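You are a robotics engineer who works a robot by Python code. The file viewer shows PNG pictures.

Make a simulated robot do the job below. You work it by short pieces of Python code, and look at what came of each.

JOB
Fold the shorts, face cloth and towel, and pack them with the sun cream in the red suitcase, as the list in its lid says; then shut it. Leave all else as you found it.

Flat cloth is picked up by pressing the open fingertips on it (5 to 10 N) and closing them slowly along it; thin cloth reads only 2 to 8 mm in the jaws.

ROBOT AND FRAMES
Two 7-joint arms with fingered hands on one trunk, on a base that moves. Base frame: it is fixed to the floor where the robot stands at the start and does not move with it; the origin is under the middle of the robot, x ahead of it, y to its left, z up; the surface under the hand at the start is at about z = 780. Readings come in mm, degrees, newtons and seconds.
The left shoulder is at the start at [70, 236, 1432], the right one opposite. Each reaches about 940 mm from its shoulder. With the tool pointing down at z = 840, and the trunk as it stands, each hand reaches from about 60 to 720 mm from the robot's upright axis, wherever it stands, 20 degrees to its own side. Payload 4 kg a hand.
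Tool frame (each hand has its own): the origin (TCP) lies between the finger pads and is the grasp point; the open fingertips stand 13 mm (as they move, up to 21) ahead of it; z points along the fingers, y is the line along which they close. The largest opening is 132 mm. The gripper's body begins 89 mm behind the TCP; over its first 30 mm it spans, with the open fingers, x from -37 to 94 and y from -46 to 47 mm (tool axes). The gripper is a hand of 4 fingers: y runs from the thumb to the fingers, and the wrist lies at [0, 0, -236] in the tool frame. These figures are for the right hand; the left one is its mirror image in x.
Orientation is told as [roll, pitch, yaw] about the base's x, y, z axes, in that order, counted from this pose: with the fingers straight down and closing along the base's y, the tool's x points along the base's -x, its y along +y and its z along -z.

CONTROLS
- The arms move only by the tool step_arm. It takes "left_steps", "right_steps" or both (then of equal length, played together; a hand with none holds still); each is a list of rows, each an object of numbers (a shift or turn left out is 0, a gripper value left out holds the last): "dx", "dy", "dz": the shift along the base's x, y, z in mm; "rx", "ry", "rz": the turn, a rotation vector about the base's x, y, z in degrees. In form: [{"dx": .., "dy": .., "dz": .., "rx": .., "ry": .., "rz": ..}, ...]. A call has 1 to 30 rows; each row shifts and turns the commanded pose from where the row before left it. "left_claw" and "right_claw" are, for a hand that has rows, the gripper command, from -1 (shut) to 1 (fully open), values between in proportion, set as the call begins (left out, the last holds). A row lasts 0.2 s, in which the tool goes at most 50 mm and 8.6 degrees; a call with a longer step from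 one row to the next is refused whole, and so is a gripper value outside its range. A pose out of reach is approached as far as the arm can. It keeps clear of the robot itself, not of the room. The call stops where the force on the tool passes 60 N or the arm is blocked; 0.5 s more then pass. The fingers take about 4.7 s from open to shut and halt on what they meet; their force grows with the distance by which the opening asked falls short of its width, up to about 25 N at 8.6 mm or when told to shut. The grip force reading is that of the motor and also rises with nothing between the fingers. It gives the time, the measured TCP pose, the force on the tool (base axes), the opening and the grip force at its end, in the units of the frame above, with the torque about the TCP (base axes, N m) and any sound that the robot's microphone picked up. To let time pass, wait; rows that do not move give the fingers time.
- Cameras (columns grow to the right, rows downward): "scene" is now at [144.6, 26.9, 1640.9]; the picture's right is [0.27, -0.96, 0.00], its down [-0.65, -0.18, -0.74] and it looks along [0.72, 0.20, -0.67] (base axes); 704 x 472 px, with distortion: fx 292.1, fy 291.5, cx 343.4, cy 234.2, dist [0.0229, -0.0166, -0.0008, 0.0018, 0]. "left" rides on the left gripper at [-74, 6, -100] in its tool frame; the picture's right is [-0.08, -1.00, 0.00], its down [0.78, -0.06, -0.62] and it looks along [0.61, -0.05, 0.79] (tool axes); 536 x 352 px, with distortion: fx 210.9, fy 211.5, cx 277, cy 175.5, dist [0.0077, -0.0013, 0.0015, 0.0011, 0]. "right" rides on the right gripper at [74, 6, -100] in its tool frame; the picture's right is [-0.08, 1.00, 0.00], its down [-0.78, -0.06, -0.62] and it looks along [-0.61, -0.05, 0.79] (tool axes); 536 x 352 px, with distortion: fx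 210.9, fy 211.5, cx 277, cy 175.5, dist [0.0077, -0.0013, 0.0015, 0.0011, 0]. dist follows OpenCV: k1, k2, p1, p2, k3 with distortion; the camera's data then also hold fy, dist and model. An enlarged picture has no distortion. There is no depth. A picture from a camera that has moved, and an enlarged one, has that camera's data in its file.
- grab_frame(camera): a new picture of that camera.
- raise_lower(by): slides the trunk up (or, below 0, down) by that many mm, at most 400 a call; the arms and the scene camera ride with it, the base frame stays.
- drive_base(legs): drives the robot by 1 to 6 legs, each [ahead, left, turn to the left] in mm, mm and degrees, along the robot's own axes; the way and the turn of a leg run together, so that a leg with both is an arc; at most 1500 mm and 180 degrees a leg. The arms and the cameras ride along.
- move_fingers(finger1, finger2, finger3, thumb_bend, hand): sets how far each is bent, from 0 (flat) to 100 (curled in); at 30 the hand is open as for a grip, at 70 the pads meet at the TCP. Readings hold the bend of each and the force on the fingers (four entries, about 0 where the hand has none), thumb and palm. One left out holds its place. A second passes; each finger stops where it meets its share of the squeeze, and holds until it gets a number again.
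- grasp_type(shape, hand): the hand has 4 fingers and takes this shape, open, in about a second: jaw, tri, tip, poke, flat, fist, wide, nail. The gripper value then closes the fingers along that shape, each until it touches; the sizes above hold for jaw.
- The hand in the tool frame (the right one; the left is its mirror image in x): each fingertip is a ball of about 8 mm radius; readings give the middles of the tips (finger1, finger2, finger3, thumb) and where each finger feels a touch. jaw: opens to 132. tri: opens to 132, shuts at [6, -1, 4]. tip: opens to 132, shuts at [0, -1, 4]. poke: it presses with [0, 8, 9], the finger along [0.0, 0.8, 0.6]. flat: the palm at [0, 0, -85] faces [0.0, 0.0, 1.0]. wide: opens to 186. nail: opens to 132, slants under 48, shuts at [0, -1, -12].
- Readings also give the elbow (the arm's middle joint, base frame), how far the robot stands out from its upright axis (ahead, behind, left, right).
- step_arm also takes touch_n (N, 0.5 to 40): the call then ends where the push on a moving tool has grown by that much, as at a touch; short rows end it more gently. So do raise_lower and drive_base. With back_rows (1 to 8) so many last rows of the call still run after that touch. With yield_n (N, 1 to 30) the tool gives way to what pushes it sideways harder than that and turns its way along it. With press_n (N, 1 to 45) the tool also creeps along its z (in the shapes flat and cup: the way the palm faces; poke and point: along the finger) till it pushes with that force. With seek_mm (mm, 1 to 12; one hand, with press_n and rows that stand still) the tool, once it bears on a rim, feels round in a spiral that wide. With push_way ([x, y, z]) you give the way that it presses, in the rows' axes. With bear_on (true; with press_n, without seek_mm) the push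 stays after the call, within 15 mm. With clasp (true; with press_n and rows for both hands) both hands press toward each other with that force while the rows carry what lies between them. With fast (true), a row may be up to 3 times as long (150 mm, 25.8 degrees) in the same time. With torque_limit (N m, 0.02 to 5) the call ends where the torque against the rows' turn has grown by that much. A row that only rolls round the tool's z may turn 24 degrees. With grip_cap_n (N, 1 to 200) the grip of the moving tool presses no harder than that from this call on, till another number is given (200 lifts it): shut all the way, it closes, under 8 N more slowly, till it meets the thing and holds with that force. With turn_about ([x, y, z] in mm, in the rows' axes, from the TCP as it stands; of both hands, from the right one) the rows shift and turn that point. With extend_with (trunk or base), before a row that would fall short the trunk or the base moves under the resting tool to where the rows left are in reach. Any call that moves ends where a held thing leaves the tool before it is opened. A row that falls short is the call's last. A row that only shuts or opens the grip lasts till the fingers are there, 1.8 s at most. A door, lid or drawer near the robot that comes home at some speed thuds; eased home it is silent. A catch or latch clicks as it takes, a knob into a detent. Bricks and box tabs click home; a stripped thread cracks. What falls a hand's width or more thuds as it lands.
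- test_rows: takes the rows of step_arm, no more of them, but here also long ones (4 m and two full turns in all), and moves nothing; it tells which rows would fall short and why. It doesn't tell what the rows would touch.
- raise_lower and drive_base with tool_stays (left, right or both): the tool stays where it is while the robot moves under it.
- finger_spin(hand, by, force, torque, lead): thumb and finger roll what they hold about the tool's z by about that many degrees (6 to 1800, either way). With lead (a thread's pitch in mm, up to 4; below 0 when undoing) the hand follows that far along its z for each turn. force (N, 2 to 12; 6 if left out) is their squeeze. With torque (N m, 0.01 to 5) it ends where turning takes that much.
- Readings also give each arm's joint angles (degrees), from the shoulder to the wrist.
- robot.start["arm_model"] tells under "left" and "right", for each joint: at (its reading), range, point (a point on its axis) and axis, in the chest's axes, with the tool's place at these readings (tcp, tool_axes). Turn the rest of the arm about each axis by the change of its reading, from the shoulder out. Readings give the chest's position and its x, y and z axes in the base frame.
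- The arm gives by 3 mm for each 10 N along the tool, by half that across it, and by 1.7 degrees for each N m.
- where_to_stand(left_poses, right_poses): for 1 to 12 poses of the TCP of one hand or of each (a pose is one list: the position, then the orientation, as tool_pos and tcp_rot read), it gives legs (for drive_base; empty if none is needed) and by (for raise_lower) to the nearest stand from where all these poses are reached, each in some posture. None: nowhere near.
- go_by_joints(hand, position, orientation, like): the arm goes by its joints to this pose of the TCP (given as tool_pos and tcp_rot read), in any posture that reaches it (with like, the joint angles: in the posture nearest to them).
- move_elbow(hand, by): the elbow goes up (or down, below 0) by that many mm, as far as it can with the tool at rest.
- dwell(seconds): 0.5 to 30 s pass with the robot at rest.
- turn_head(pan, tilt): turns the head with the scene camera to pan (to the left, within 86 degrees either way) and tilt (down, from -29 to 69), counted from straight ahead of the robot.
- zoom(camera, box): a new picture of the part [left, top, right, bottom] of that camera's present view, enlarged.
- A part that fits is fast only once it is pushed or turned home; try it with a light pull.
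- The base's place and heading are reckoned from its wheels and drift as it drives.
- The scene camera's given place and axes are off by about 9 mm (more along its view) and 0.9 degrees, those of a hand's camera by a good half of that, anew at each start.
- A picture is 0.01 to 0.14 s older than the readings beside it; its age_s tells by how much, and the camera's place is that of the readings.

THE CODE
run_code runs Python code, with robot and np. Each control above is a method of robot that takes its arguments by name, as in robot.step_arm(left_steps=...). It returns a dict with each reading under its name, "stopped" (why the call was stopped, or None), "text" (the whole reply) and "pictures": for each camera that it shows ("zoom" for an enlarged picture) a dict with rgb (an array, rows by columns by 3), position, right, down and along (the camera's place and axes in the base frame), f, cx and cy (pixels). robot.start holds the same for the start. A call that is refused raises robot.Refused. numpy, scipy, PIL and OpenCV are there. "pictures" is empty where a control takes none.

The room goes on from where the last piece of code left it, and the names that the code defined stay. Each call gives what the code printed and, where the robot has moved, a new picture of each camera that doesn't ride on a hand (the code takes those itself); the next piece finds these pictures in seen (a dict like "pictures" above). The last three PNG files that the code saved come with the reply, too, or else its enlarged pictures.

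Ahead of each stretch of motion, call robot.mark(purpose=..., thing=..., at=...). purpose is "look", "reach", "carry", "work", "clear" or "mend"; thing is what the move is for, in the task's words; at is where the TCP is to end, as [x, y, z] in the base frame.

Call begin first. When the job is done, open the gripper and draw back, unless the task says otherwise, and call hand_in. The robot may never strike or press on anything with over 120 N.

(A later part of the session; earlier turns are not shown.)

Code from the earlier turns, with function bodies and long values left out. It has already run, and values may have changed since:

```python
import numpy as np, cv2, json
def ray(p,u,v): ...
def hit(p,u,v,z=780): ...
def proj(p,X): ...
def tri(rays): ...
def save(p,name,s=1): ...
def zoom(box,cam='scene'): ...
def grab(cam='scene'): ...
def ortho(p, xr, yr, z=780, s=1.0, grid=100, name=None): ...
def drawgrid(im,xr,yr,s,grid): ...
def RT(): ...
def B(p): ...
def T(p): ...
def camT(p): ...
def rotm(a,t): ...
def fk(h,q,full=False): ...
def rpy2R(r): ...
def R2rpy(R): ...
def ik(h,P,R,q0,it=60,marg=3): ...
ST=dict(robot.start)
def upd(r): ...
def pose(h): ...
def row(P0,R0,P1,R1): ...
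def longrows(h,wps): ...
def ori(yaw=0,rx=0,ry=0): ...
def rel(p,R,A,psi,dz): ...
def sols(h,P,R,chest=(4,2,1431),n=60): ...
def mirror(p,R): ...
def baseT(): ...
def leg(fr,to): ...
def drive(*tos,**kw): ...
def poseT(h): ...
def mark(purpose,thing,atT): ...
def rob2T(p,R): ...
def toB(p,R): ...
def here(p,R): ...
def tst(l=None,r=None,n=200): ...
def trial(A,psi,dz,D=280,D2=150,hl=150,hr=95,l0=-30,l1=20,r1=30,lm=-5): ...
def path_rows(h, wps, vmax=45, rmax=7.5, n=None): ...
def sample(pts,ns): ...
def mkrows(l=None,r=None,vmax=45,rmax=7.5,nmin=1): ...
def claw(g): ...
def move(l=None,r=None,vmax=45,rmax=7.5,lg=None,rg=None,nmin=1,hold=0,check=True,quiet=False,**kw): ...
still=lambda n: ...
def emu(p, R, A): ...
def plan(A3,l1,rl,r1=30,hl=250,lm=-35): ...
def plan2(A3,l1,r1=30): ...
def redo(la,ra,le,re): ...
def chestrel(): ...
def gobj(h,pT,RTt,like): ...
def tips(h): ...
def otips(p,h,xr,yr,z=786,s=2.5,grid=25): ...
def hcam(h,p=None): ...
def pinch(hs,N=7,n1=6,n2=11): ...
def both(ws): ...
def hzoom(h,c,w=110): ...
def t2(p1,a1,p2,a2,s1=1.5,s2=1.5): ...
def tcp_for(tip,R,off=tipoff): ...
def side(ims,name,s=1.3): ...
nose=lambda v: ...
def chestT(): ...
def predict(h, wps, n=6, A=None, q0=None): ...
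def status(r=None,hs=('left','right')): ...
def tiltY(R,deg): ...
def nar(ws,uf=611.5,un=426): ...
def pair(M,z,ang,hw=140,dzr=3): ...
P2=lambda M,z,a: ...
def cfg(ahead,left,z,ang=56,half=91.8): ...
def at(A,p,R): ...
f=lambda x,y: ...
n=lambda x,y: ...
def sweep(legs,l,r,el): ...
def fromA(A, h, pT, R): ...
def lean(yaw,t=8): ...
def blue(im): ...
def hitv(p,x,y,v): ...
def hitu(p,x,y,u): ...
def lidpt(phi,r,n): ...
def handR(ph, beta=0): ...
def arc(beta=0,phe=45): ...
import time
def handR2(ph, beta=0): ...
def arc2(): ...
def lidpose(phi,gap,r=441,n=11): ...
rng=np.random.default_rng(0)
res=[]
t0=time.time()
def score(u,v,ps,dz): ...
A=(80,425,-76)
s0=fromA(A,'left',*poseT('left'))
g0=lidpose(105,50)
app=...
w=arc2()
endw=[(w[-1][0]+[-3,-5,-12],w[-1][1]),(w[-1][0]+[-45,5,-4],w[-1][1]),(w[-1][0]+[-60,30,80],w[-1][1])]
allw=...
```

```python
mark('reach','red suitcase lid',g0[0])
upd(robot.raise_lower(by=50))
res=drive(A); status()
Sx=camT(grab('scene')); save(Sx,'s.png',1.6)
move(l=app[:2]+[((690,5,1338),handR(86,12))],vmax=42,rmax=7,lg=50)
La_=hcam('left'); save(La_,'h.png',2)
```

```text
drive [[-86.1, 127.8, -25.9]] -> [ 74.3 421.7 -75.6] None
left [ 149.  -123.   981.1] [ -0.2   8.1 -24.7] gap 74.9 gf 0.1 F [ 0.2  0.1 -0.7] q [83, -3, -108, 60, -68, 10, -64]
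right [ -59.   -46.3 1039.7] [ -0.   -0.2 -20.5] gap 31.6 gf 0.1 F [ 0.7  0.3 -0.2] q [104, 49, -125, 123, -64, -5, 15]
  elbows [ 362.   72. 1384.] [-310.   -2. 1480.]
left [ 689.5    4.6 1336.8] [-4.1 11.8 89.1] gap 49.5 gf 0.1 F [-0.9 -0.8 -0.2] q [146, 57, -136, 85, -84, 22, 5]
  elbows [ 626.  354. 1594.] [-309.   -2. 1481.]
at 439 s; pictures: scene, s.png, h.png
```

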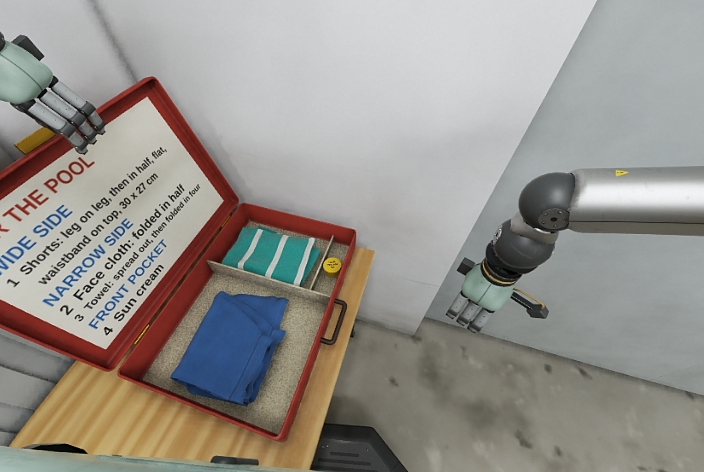

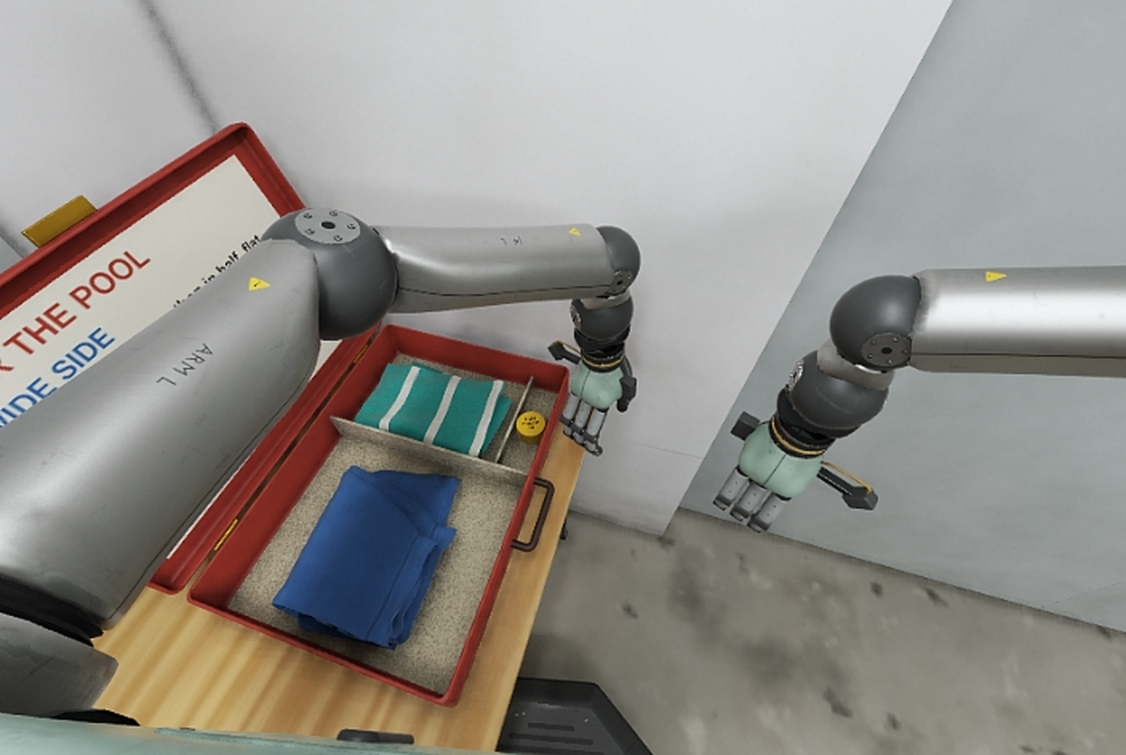

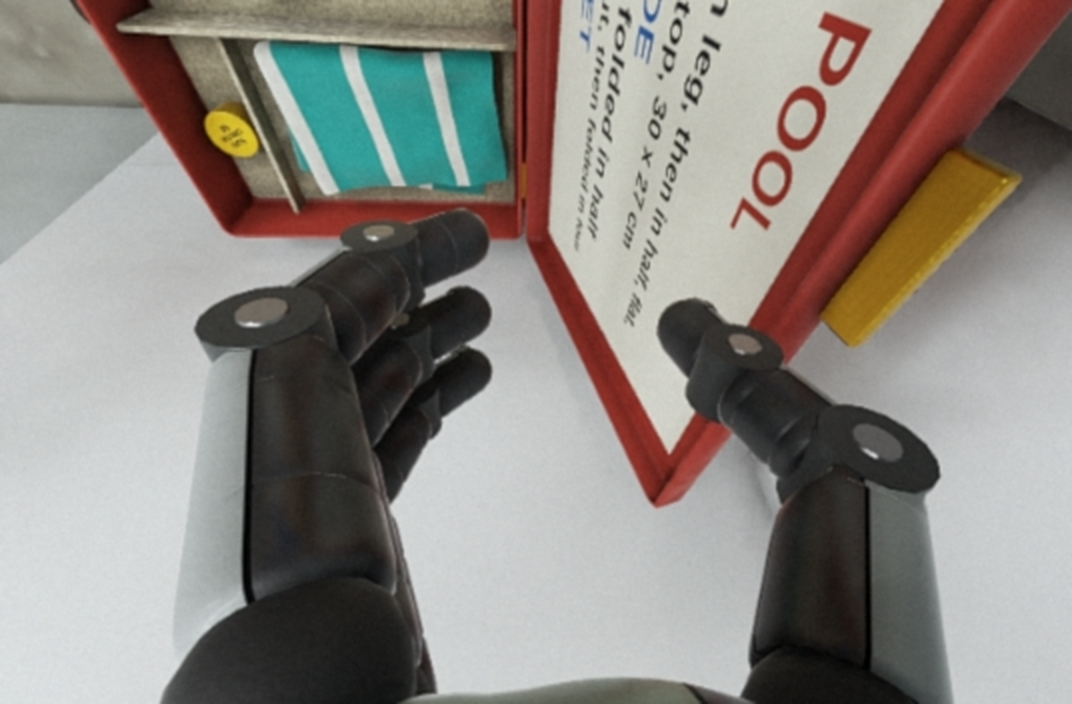

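```python
zt=hzoom('left',(460,122),135); Zt2=camT(zoom([0,110,75,160])); side([zt['rgb'],Zt2['rgb']],'z.png',1.4)
zh=hzoom('left',(190,85),255); Zh2=camT(zoom([190,190,370,310])); side([zh['rgb'],Zh2['rgb']],'h.png',1.4)
print(zt['position'],Zt2['position'])
```

```text
[ 677.12045038   92.67125144 1420.60125516] [ 115.3590664   290.94634522 1629.6       ]
at 439 s; pictures: z.png, h.png
```

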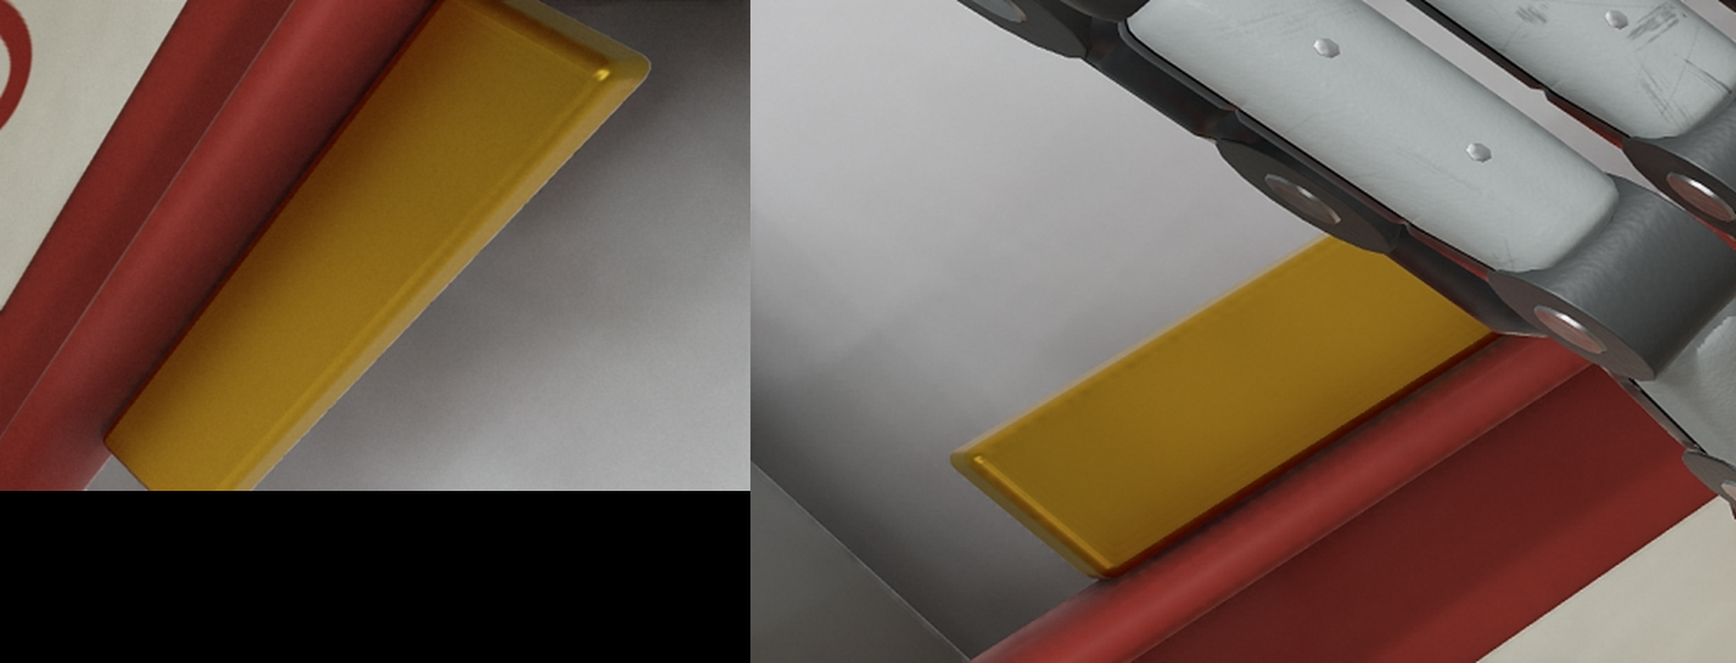

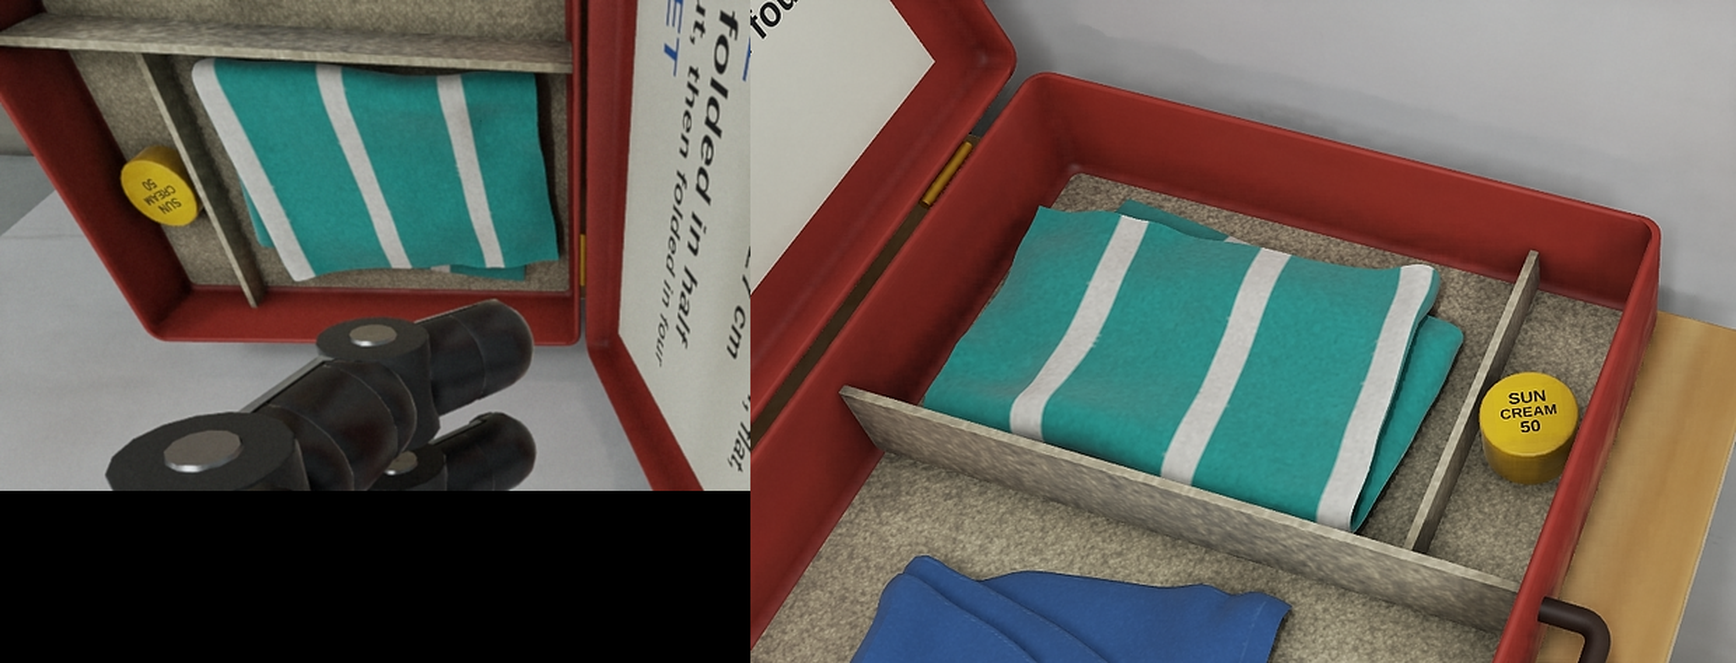

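```python
o=750
print('tab TL',t2(zt,(604,72),Zt2,(979-o,459),1.4,1.4))
print('tab TL back',t2(zt,(649,66),Zt2,(952-o,459),1.4,1.4))
print('tab BL',t2(La_,(950,153),Zt2,(1112-o,572),2,1.4))
print('tab BR',t2(zt,(106,440),Sx,(97,211),1.4,1.6))
print('tab TR',t2(La_,(852,345),Sx,(81,196),2,1.6))
print('hinge R a',t2(zh,(583,235),Zh2,(925-o,204),1.4,1.4),'b',t2(zh,(583,286),Zh2,(969-o,143),1.4,1.4))
print('front right',t2(zh,(157,339),Zh2,(1658-o,224),1.4,1.4))
print('divider back',t2(zh,(572,68),Zh2,(843-o,388),1.4,1.4))
print('tin',t2(zh,(160,192),Zh2,(1528-o,411),1.4,1.4))
print('panel BR',t2(zh,(618,333),Zh2,(935-o,62),1.4,1.4))
Sn=camT(grab('scene'))
print('lid TR',t2(La_,(657,505),Sn,(152,77),2,1),'panel TR',t2(La_,(668,455),Sn,(147,97),2,1))
print('hinge by hand cam only', [np.round(hit(zh,583/1.4,260/1.4,z),1) for z in (875,885)], np.round(hit(zh,157/1.4,339/1.4,880)))
```

```text
tab TL (array([ 818.3,   40.5, 1310.3]), array([0.1, 0.1]))
tab TL back (array([ 823.9,   41.1, 1309.5]), array([0.1, 0.1]))
tab BL (array([ 817.5,   39. , 1289.7]), array([0.4, 0.4]))
tab BR (array([ 820.4,  -39.3, 1286.4]), array([0.1, 0.1]))
tab TR (array([ 824. ,  -37.4, 1307.3]), array([0.7, 0.7]))
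hinge R a (array([ 687.3, -175.2,  872.4]), array([0.2, 0.2])) b (array([ 688.4, -226.8,  871.6]), array([0.4, 0.4]))
front right (array([ 259. , -304.9,  864.5]), array([3.1, 3.1]))
divider back (array([676.1, -55.1, 848.5]), array([0.5, 0.5]))
tin (array([ 301.9, -179.9,  817.3]), array([1.6, 1.6]))
panel BR (array([ 723.5, -260.5,  899.3]), array([1., 1.]))
lid TR (array([ 812.9, -299.2, 1281.8]), array([1.4, 1.4])) panel TR (array([ 820.9, -263.2, 1247.5]), array([0.4, 0.4]))
hinge by hand cam only [array([ 687.7, -197.9,  875. ]), array([ 687.6, -192.6,  885. ])] [ 269. -298.  880.]
at 439 s; pictures: none, as the robot has not moved
```

```python
move(l=[((760,4,1346),handR(85,13)),((820,3,1342),handR(84,14))],vmax=28,lg=40)
Lb_=hcam('left'); save(Lb_,'h.png',2); zt2=hzoom('left',(290,150),200); save(zt2,'z.png',1.6); print(np.round(tips('left'),1))
```

```text
left [ 820.7    3.5 1343.1] [-6.1 14.  88.5] gap 39.0 gf 0.0 F [-0.6 -1.1 -0.4] q [139, 52, -144, 55, -79, 30, -19]
  elbows [ 616.  314. 1592.] [-310.   -2. 1481.]
[[ 793.8   24.5 1328.6]
 [ 793.6    2.1 1334. ]
 [ 792.7  -20.6 1340. ]
 [ 850.5    2.9 1342.4]]
at 441 s; pictures: scene, h.png, z.png
```

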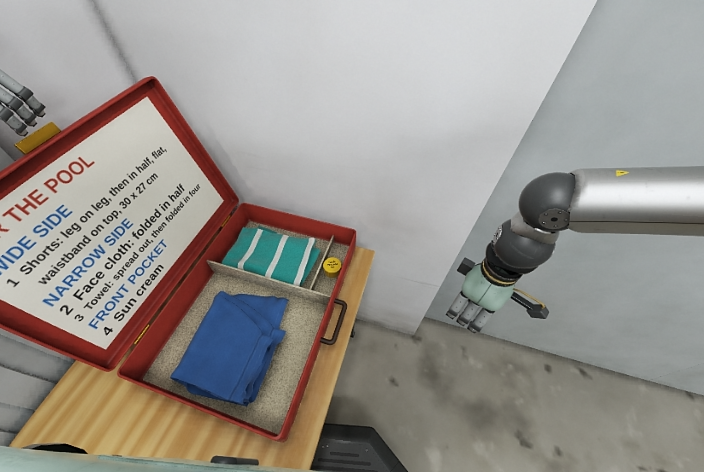

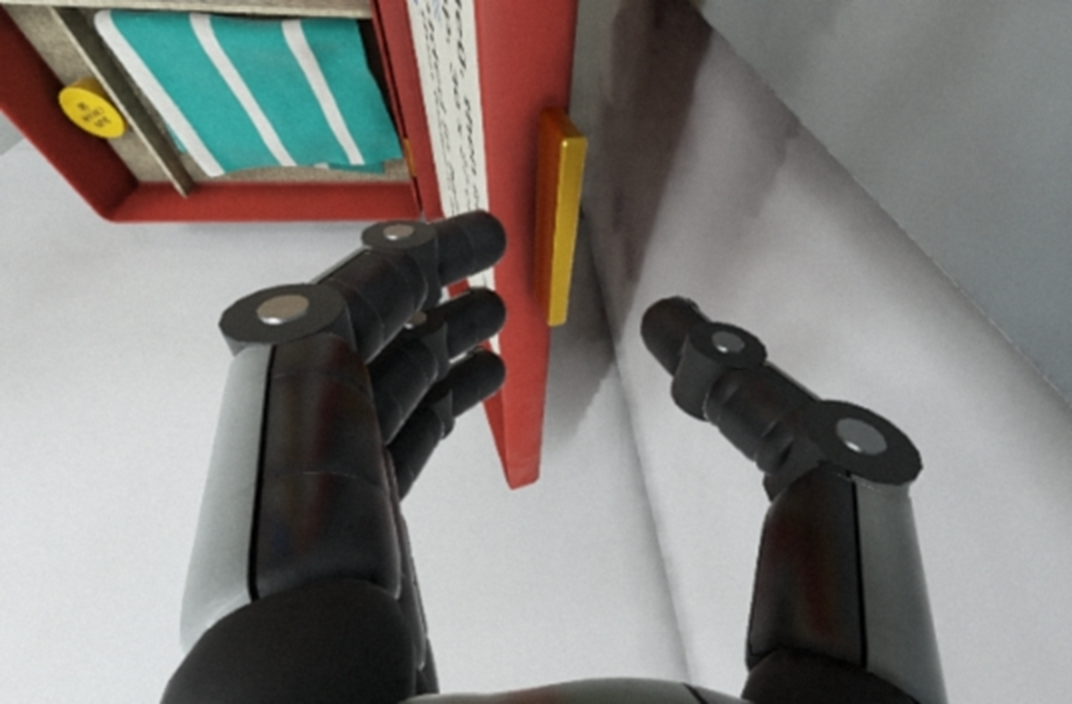

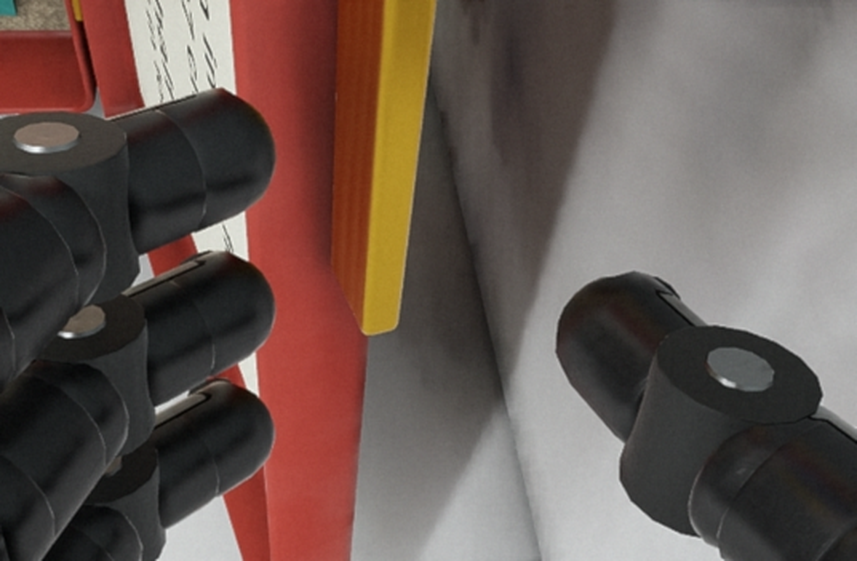

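```python
zt3=hzoom('left',(270,105),190); zh3=hzoom('left',(130,75),220); side([zt3['rgb'],zh3['rgb']],'z.png',1.5)
pts={}
for nm,a,b in (('TLfront',(997,180),(561,140)),('TLback',(1020,178),(586,140)),('BL',(952,152),(541,110)),('BR',(822,318),(536,297)),('TRback',(855,346),(566,323)),('lidTR rim',(655,503),(510,486)),('lidTR back',(683,497),(539,478)),('front right',(228,234),(106,218)),('hingeR a',(523,163),(405,140)),('hingeR b',(523,197),(413,177)),('tin',(230,135),(90,113))):
    pts[nm]=t2(La_,a,Lb_,b,2,2); print(nm,pts[nm])
```

```text
TLfront (array([ 822.1,   38.3, 1305.4]), array([0.3, 0.3]))
TLback (array([ 829.1,   38.8, 1305.3]), array([0.1, 0.1]))
BL (array([ 817.4,   39.4, 1289.9]), array([0.3, 0.3]))
BR (array([ 819.3,  -38.2, 1289.5]), array([0.2, 0.2]))
TRback (array([ 831.9,  -42.7, 1301.8]), array([0.3, 0.3]))
lidTR rim (array([ 806.4, -285.1, 1283.3]), array([0.2, 0.2]))
lidTR back (array([ 832.9, -282. , 1279. ]), array([0.7, 0.7]))
front right (array([ 267.4, -294.7,  879.3]), array([1.6, 1.6]))
hingeR a (array([ 685.8, -170.2,  883.8]), array([0.2, 0.2]))
hingeR b (array([ 686.8, -217.9,  884.7]), array([0.8, 0.8]))
tin (array([ 308.9, -175.5,  835.2]), array([0.5, 0.5]))
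at 441 s; pictures: z.png
```

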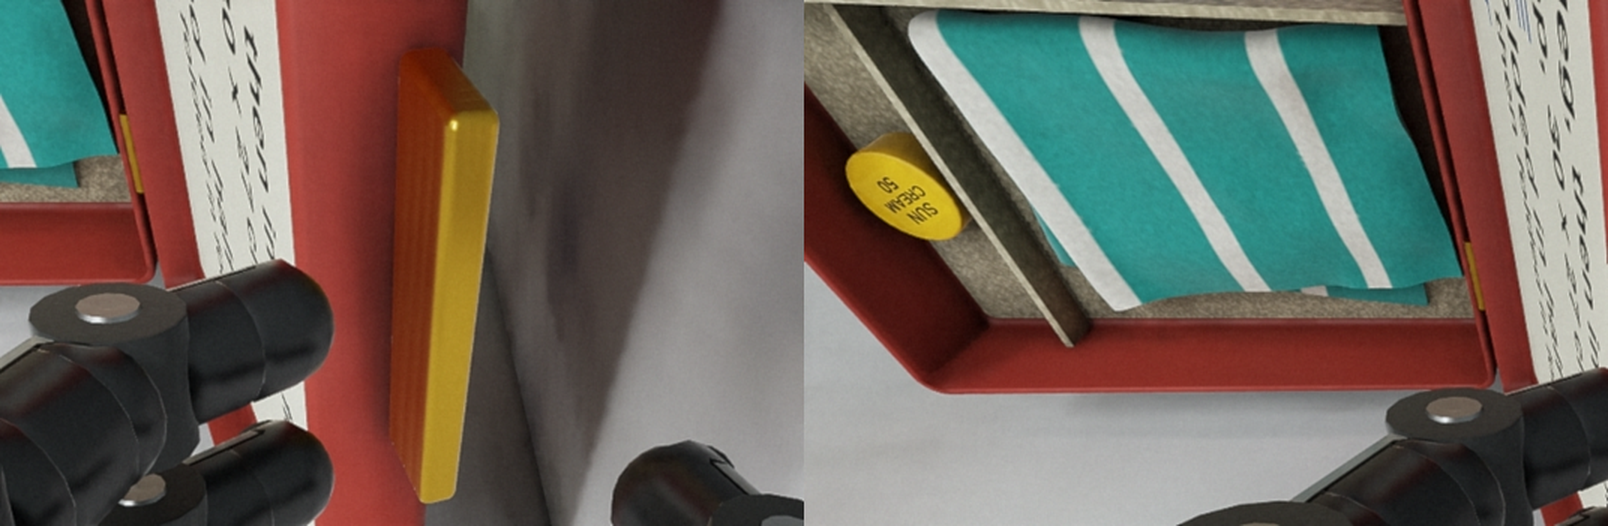

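```python
HU,HZ,VC=682.5,878.,0.
def ang(phi):
    return np.interp(phi,[0,30,55,75,88,106],[57,64,73,83,89,85]), np.interp(phi,[0,30,60,88,106],[22,21,14,11,14])
def byThumb(phi,gap,r=446,n=32.5):
    R=handR(*ang(phi)); return lidpt(phi,r,n)-R@np.array([0,-(gap/2+9.5),2.5]),R
def byFing(phi,gap,r=448,n=8.5):
    ph,be=ang(phi);R=handR(ph,be)
    return lidpt(phi,r,n-23*np.sin(np.radians(be))*abs(np.sin(np.radians(ph-phi))))-R@np.array([0,gap/2+8,5.5]),R
def rn(X,phi):
    p=np.radians(phi);dx,dz=X[0]-HU,X[2]-HZ;return np.round([-dx*np.cos(p)+dz*np.sin(p),dx*np.sin(p)+dz*np.cos(p)],1)
plan=[(106,39,byThumb(106,39,445,37)),(100,39,byThumb(100,39,446)),(94,39,byThumb(94,39,447)),(88,39,byThumb(88,39,448)),(80,18,byFing(80,18)),(70,18,byFing(70,18)),(60,36,byFing(60,36)),(45,58,byFing(45,58)),(30,58,byFing(30,58)),(15,58,byFing(15,58)),(0,58,byFing(0,58))]
print(tst([toB(*p[2]) for p in plan],None,300))
for (phi,g,(P,R)),x in zip(plan,predict('left',[p[2] for p in plan])):
    print(phi,np.round(P),'f',[rn(P+R@np.array([xx,g/2+8,5.5]),phi).tolist() for xx in (-23,0,23)],'t',rn(P+R@np.array([0,-g/2-9.5,2.5]),phi),np.round(x[1]),round(x[2],1))
```

```text
['every row is in reach']
106 [8.120e+02 1.000e+00 1.295e+03] f [[416.8, -12.7], [422.0, -14.7], [427.2, -16.7]] t [445.  37.] [ 135.   55. -142.   60.  -75.   26.  -14.] 0.1
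100 [7.630e+02 1.000e+00 1.312e+03] f [[424.8, -20.5], [429.8, -21.7], [434.8, -22.9]] t [446.   32.5] [ 140.   56. -140.   70.  -79.   24.   -8.] 0.1
94 [7.170e+02 1.000e+00 1.323e+03] f [[433.1, -22.8], [437.9, -23.3], [442.6, -23.9]] t [447.   32.5] [ 142.   56. -137.   77.  -82.   24.   -1.] 0.1
88 [ 670.    0. 1329.] f [[441.7, -24.1], [446.0, -24.0], [450.4, -24.0]] t [448.   32.5] [ 144.   56. -136.   85.  -83.   25.    7.] 0.1
80 [6.290e+02 1.000e+00 1.327e+03] f [[443.3, 7.6], [448.0, 8.1], [452.7, 8.5]] t [447.6  43.7] [ 145.   57. -133.   96.  -83.   20.   17.] 0.1
70 [5.52e+02 1.00e+00 1.31e+03] f [[442.9, 6.6], [448.0, 7.6], [453.1, 8.5]] t [444.4  43. ] [ 144.   53. -129.  112.  -80.   14.   35.] 0.0
60 [4.880e+02 1.000e+00 1.281e+03] f [[442.6, 5.5], [448.0, 7.0], [453.4, 8.5]] t [436.5  59.3] [ 140.   46. -126.  122.  -78.    9.   52.] 0.0
45 [ 402.    2. 1217.] f [[441.7, 2.8], [448.0, 5.6], [454.3, 8.5]] t [419.4  75.6] [ 130.   29. -124.  130.  -75.   -2.   76.] 0.0
30 [ 327.    2. 1126.] f [[441.2, -0.7], [448.0, 3.9], [454.8, 8.5]] t [408.1  68. ] [ 117.    6. -126.  127.  -77.  -13.   97.] 0.0
15 [ 280.    2. 1019.] f [[442.1, -3.5], [448.0, 2.5], [453.9, 8.5]] t [396.1  57.4] [ 101.  -10. -133.  112.  -78.  -20.  103.] 0.0
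0 [263.   2. 904.] f [[443.3, -6.0], [448.0, 1.3], [452.7, 8.5]] t [386.2  44.7] [  83.  -20. -144.   91.  -74.  -24.  100.] 0.0
at 441 s; pictures: scene
```

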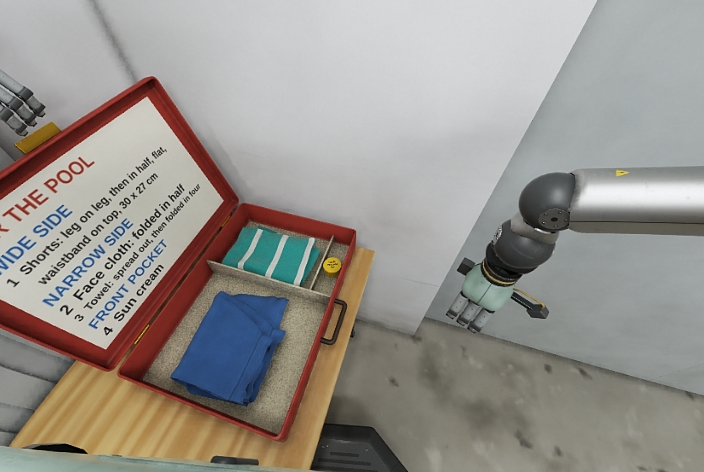

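```python
P,R=byThumb(106,39,445,37.5)
mark('reach','red suitcase lid',P)
move(l=[(P,R)],vmax=12)
zt=hzoom('left',(280,160),220); save(zt,'z.png',1.6); print([rn(t,106) for t in tips('left')])
```

```text
left [8.1220e+02 2.0000e-01 1.2946e+03] [-5.2 14.1 88.8] gap 39.0 gf 0.2 F [-0.5 -0.9 -0.1] q [135, 57, -139, 61, -77, 24, -15]
  elbows [ 632.  326. 1564.] [-310.   -2. 1480.]
[array([415.2, -12.3]), array([420.4, -13.8]), array([425.9, -16.2]), array([443.3,  38.9])]
at 442 s; pictures: scene, z.png
```

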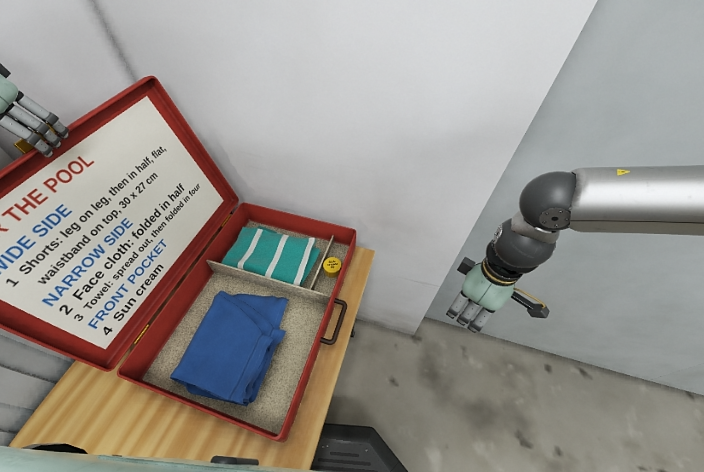

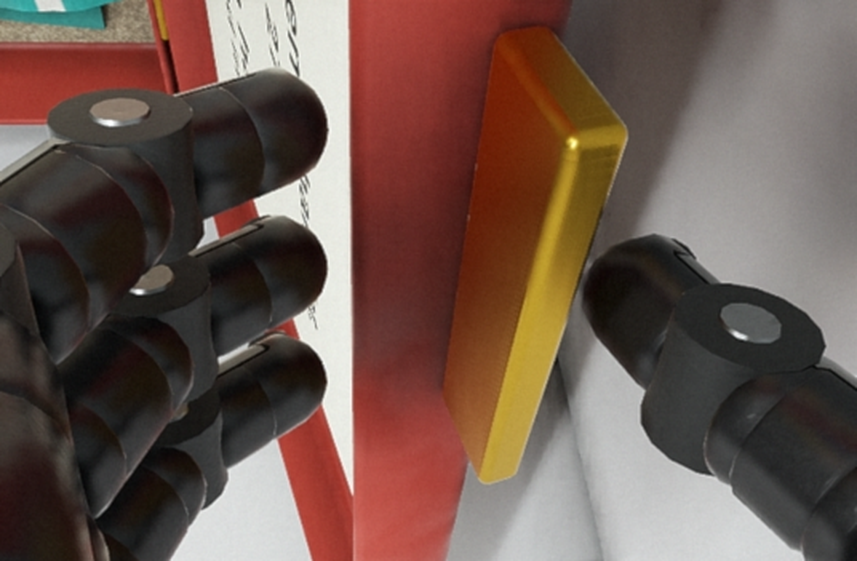

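```python
mark('work','red suitcase lid',byFing(0,58)[0])
w=[byThumb(104,39,446,33),byThumb(100,39,447),byThumb(95,39,448),byThumb(90,39,449)]
r=move(l=w,vmax=13,hold=2); print(r.get('left_touch'),ST['left_finger forces'],[l for l in r['text'].split('\n') if 'sound' in l or 'heard' in l])
zt=hzoom('left',(280,160),220); save(zt,'z.png',1.6); print([rn(t,90) for t in tips('left')])
```

```text
left [6.8600e+02 9.0000e-01 1.3283e+03] [-1.6 11.2 89.6] gap 39.0 gf 0.0 F [ 0.1 -0.8 -0.3] q [143, 57, -135, 83, -84, 24, 4]
  elbows [ 626.  346. 1590.] [-309.   -2. 1481.]
stopped: None {'left_mean force': [0.24, -0.83, -0.58], 'left_touch': [None, None, None, [1.0, -20.9, 3.6]], 'right_mean force': [-0.22, 0.25, -0.42]}
[None, None, None, [1.0, -20.9, 3.6]] [0.0, 0.1, 0.1, 0.0, 0.6, 0.0] []
[array([438.9, -24.4]), array([443.2, -24.1]), array([448.1, -24.6]), array([447.6,  32.6])]
at 445 s; pictures: scene, z.png
```

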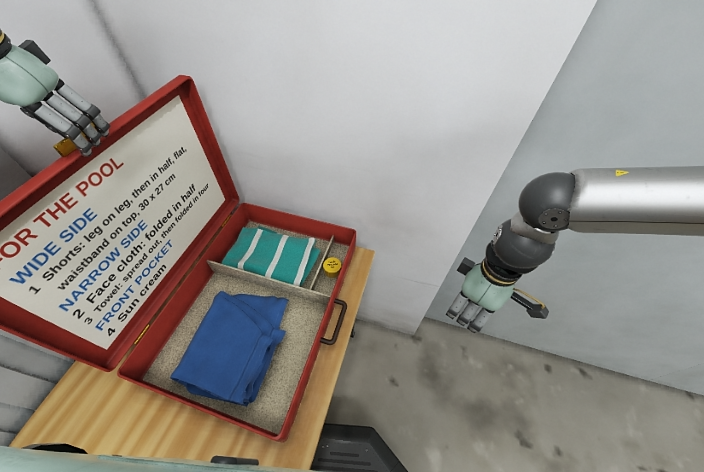

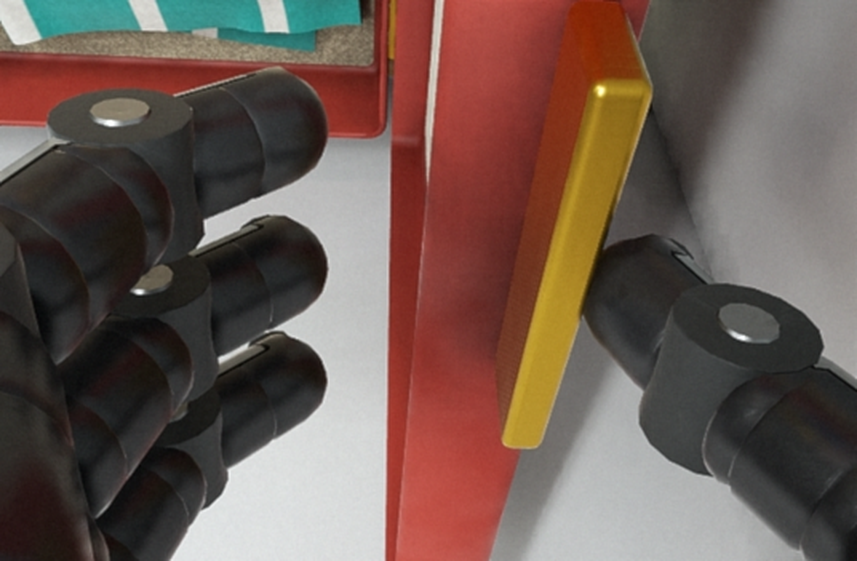

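```python
def tabchk(zt,pl,pr,bl,br,phi,s=1.6):
    for nm,p,v in (('topL',pl,39.),('topR',pr,-41.),('baseL',bl,39.),('baseR',br,-40.)):
        if p is not None: print(nm,rn(hitv(zt,p[0]/s,p[1]/s,v),phi))
tabchk(zt,(597,88),(505,445),(570,8),(497,365),90)
```

```text
topL [453.9  19.6]
topR [449.4  22.1]
baseL [435.4  19. ]
baseR [430.4  21.8]
at 445 s; pictures: none, as the robot has not moved
```

```python
w=[byThumb(88.5,33,451),byThumb(85.5,18,450),byFing(78,18,449,9.5),byFing(70,18,449,9.5),byFing(63,18,449,9.5)]
r=move(l=w,vmax=15,hold=2,lg=18); print(r.get('left_touch'),ST['left_finger forces'])
zt=hzoom('left',(280,160),220); save(zt,'z.png',1.6); print([rn(t,63) for t in tips('left')])
```

```text
left [5.7260e+02 9.0000e-01 1.3167e+03] [-8.4 12.7 88.4] gap 17.6 gf 0.0 F [-0.9 -1.3  0.4] q [144, 56, -128, 109, -82, 15, 31]
  elbows [ 621.  344. 1598.] [-310.   -2. 1480.]
stopped: stopped in row 11 (left hand): the held thing left the tool; the commanded pose is now the measured one {'stopped in row 11 (left hand)': 'the held thing left the tool; the commanded pose is now the measured one'}
None [0.0, 0.0, 0.0, 0.1, 0.0, 0.1]
[array([437.4,  82.2]), array([442. ,  83.8]), array([446.8,  85.2]), array([431.1, 118.4])]
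at 448 s; pictures: scene, z.png
```

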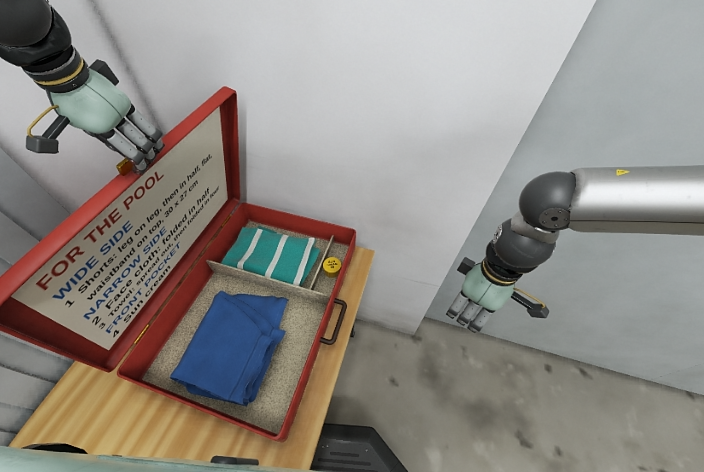

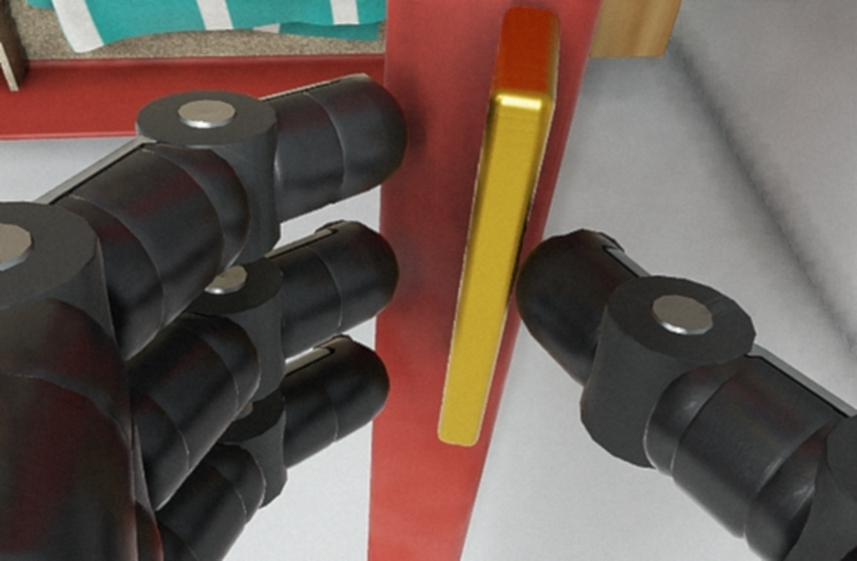

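```python
def curphi():
    X=tips('left')[1]; return np.degrees(np.arctan2(X[2]-HZ,HU-X[0]))-np.degrees(6/448)
def seg(to,g0,g1,vmax=22,step=6):
    for _ in range(4):
        p0=curphi()
        if p0-to<0.6: break
        ps=np.linspace(p0,to,max(2,int(np.ceil((p0-to)/step))+1))[1:]
        gs=[min(g1,g0+(p0-p)*7.8/vmax*5.6) for p in ps]
        r=move(l=[byFing(p,g,449,9.5) for p,g in zip(ps,gs)],vmax=vmax,lg=g1,quiet=True)
        print(round(curphi(),1),r['stopped'],ST['left_finger forces'],np.round(T(ST['left_wrist_force']),1),ST['left_finger_gap'])
        if not r['stopped'] or 'held thing' not in r['stopped']: break
        g0=ST['left_finger_gap']
    return r
r=seg(45,18,21)
z1=hzoom('left',(280,160),220)
if not r['stopped'] and np.linalg.norm(ST['left_wrist_force'])<10: r=seg(22,21,33)
zt=hzoom('left',(280,160),220); side([z1['rgb'],zt['rgb']],'z.png',1.5); status(); print([rn(t,22) for t in tips('left')], r.get('left_touch'))
```

```text
45.2 None [0.0, 0.0, 1.8, 0.0, 0.0, 0.1] [-3.7 -2.6  0.9] 19.9
21.5 None [0.0, 0.1, 1.9, 0.0, 0.0, 0.1] [-3.2 -1.1 -0.9] 31.6
left [ 286.8    1.4 1064.9] [-30.   18.8  79.5] gap 31.6 gf 0.1 F [-3.2 -1.1 -0.9] q [111, -9, -132, 120, -74, -15, 104]
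right [ -60.1  -46.8 1039.5] [ -0.   -0.2 -20.5] gap 31.6 gf 0.0 F [-0.1  0.3 -0.1] q [105, 48, -126, 123, -64, -5, 15]
  elbows [ 329.   81. 1538.] [-309.   -2. 1480.]
[array([443. ,  -2.1]), array([448.5,   2.4]), array([455.2,   9.1]), array([417.8,  43.1])] [None, None, [24.9, 19.1, 0.3], None]
at 455 s; pictures: scene, z.png
```

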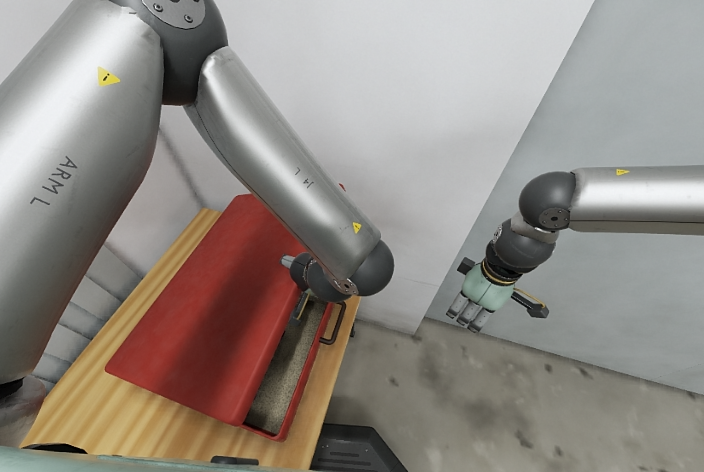

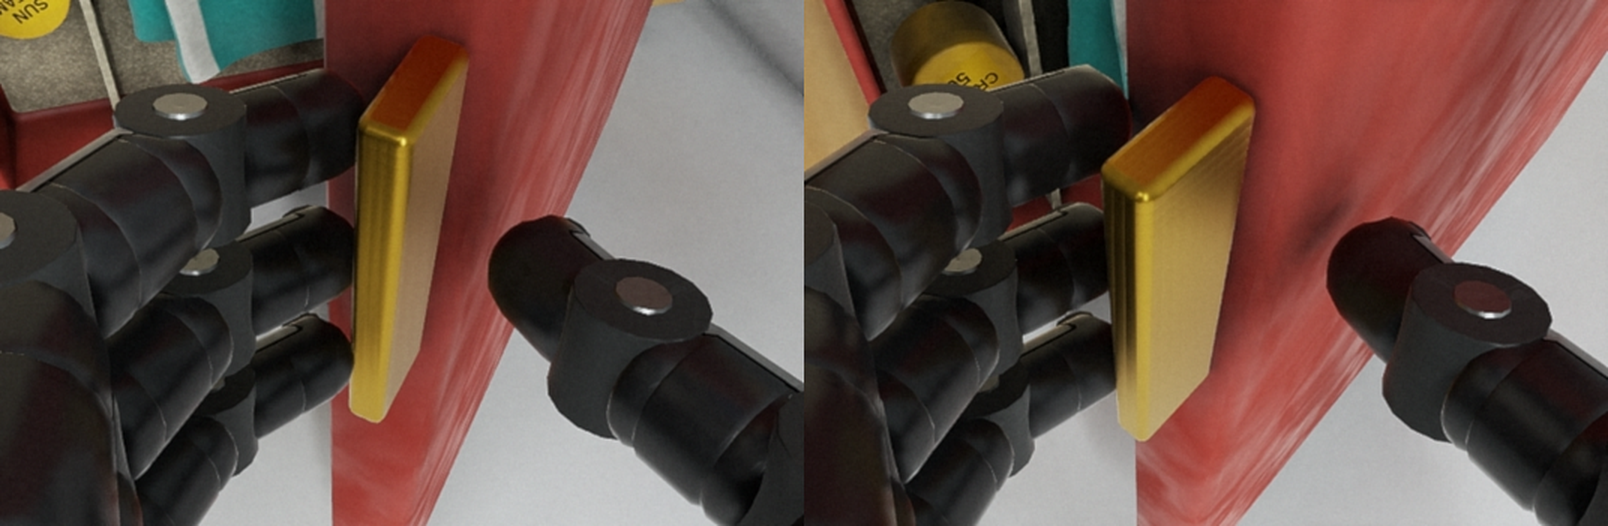

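```python
tabchk(zt,(1143-804,200),(1143-804,437),(1253-804,97),(1210-804,372),21.6,1.5)
r=seg(5,32,50,vmax=17,step=5)
if not r['stopped']:
    r=move(l=[byFing(2,50,449,9.5),byFing(0,50,449,9.5),byFing(-0.5,50,449,9.5)],vmax=5,hold=2); print(r['text'][-600:])
print(ST['left_finger forces'],r.get('left_touch'),[rn(t,0) for t in tips('left')])
zt=hzoom('left',(280,160),320); save(zt,'z.png',1.6)
```

```text
topL [454.6  31.9]
topR [450.4  29.3]
baseL [434.1  30.3]
baseR [430.6  29.7]
4.4 None [0.0, 0.1, 2.5, 0.0, 0.0, 0.0] [-4.4 -2.3 -1.2] 48.8
left [258.4   2.4 899.7] [-35.   18.1  77.5] gap 48.8 gf 0.0 F [-2.7 -1.4 -1.3] q [80, -17, -140, 90, -79, -28, 98]
  elbows [ 284.   76. 1355.] [-309.   -2. 1480.]
stopped: None {'left_mean force': [-2.32, -2.0, -1.37], 'left_touch': [None, None, [25.1, 31.3, -1.4], None], 'right_mean force': [-0.07, 0.31, -0.07]}
s: [0.0, 0.0, 0.1, 0.0, 0.0, 0.0]
right_fingertips: [[23.0, 24.0, 5.5], [0.3, 24.3, 5.1], [-23.3, 24.0, 5.0], [-0.4, -26.5, 3.5]]
right_joint angles: [104.7, 48.4, -125.6, 122.6, -64.0, -4.7, 15.0]
right_elbow: [-301.9, -63.8, 1480.1]
left joints allow a turn about the tool's z of: [270.0, -70.0]
trunk travel left (down, up): [-914.0, 26.0]
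robot x, y, heading: [-11.9, 427.9, -64.1]
stands out: [490.0, 290.0, 300.0, 560.0]
chest position: [-11.0, 424.5, 1434.5]
chest axes: [[0.4392, -0.8984, -0.0035], [0.8984, 0.4391, 0.0015], [0.0002, -0.0038, 1.0]]
head pan, tilt: [3.1, 52.1]
stops so far: 1
[0.0, 0.0, 2.2, 0.0, 0.0, 0.0] [None, None, [25.1, 31.3, -1.4], None] [array([445. ,  -7.3]), array([449.6,  -1.3]), array([454.2,   6.8]), array([393.5,  37. ])]
at 459 s; pictures: scene, z.png
```

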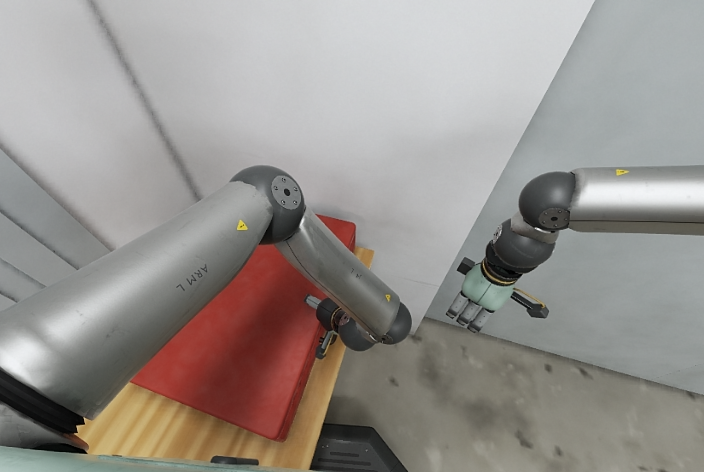

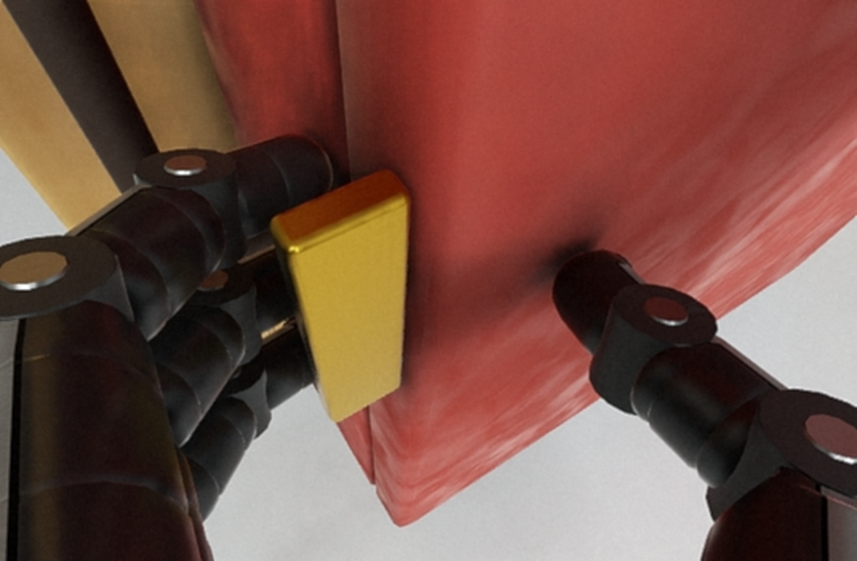

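```python
P,R=poseT('left')
r=move(l=[(P+[0,0,-18],R)],vmax=3,touch_n=9)
print([l for l in r['text'].split('\n') if not l.startswith(('left_','right_','chest','head','trunk','robot x','stands'))])
print(ST['left_finger forces'],r.get('left_touch'),[rn(t,0) for t in tips('left')])
zt=hzoom('left',(280,160),320); save(zt,'z.png',1.6)
```

```text
left [258.2   1.4 893.3] [-35.6  18.3  77.4] gap 49.9 gf 0.1 F [-3.6 -2.4  3.2] q [77, -16, -138, 87, -82, -31, 96]
  elbows [ 290.   80. 1339.] [-309.   -2. 1480.]
stopped: stopped in row 5 (left hand): the force on the tool changed by as much as was asked; the commanded pose now lies on the row's line, as far along as the tool got {'left_touch': [None, None, None, [-3.3, -30.9, 10.1]], 'stopped in row 5 (left hand)': "the force on the tool changed by as much as was asked; the commanded pose now lies on the row's line, as far along as the tool got"}
['clock: 460.8', "left joints allow a turn about the tool's z of: [270.0, -70.0]", 'stops so far: 1', "stopped in row 5 (left hand): the force on the tool changed by as much as was asked; the commanded pose now lies on the row's line, as far along as the tool got"]
[0.1, 0.0, 0.1, 0.0, 2.4, 0.0] [None, None, None, [-3.3, -30.9, 10.1]] [array([444.9, -14. ]), array([449.6,  -7.9]), array([4.542e+02, 3.000e-01]), array([393. ,  31.5])]
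at 461 s; pictures: scene, z.png
```

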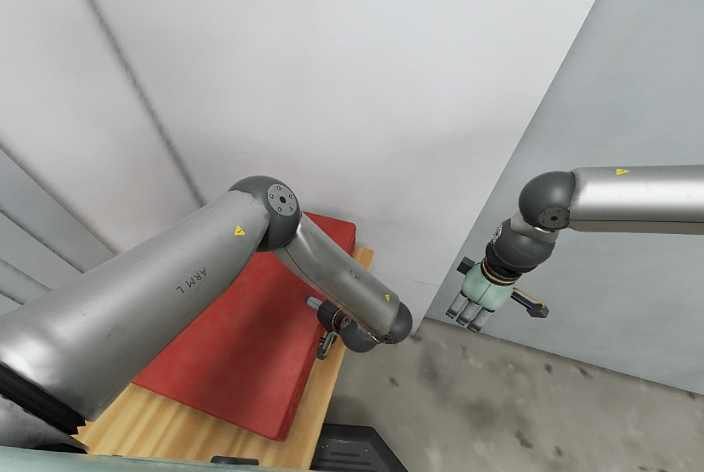

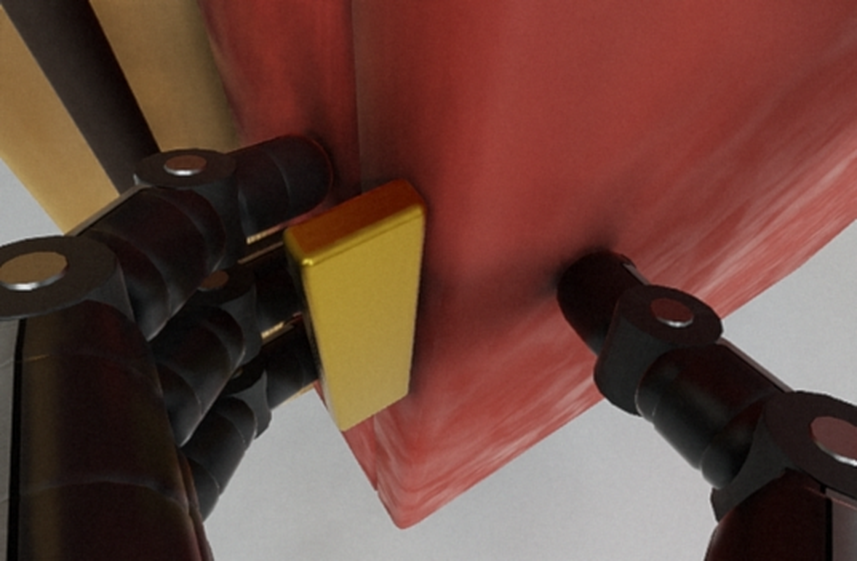

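```python
a=camT(zoom([235,370,325,460])); b=hzoom('left',(250,215),150); c=hcam('right')
side([a['rgb'],b['rgb']],'z.png',1.3); save(c,'h.png',2)
```

```text
at 461 s; pictures: z.png, h.png
```

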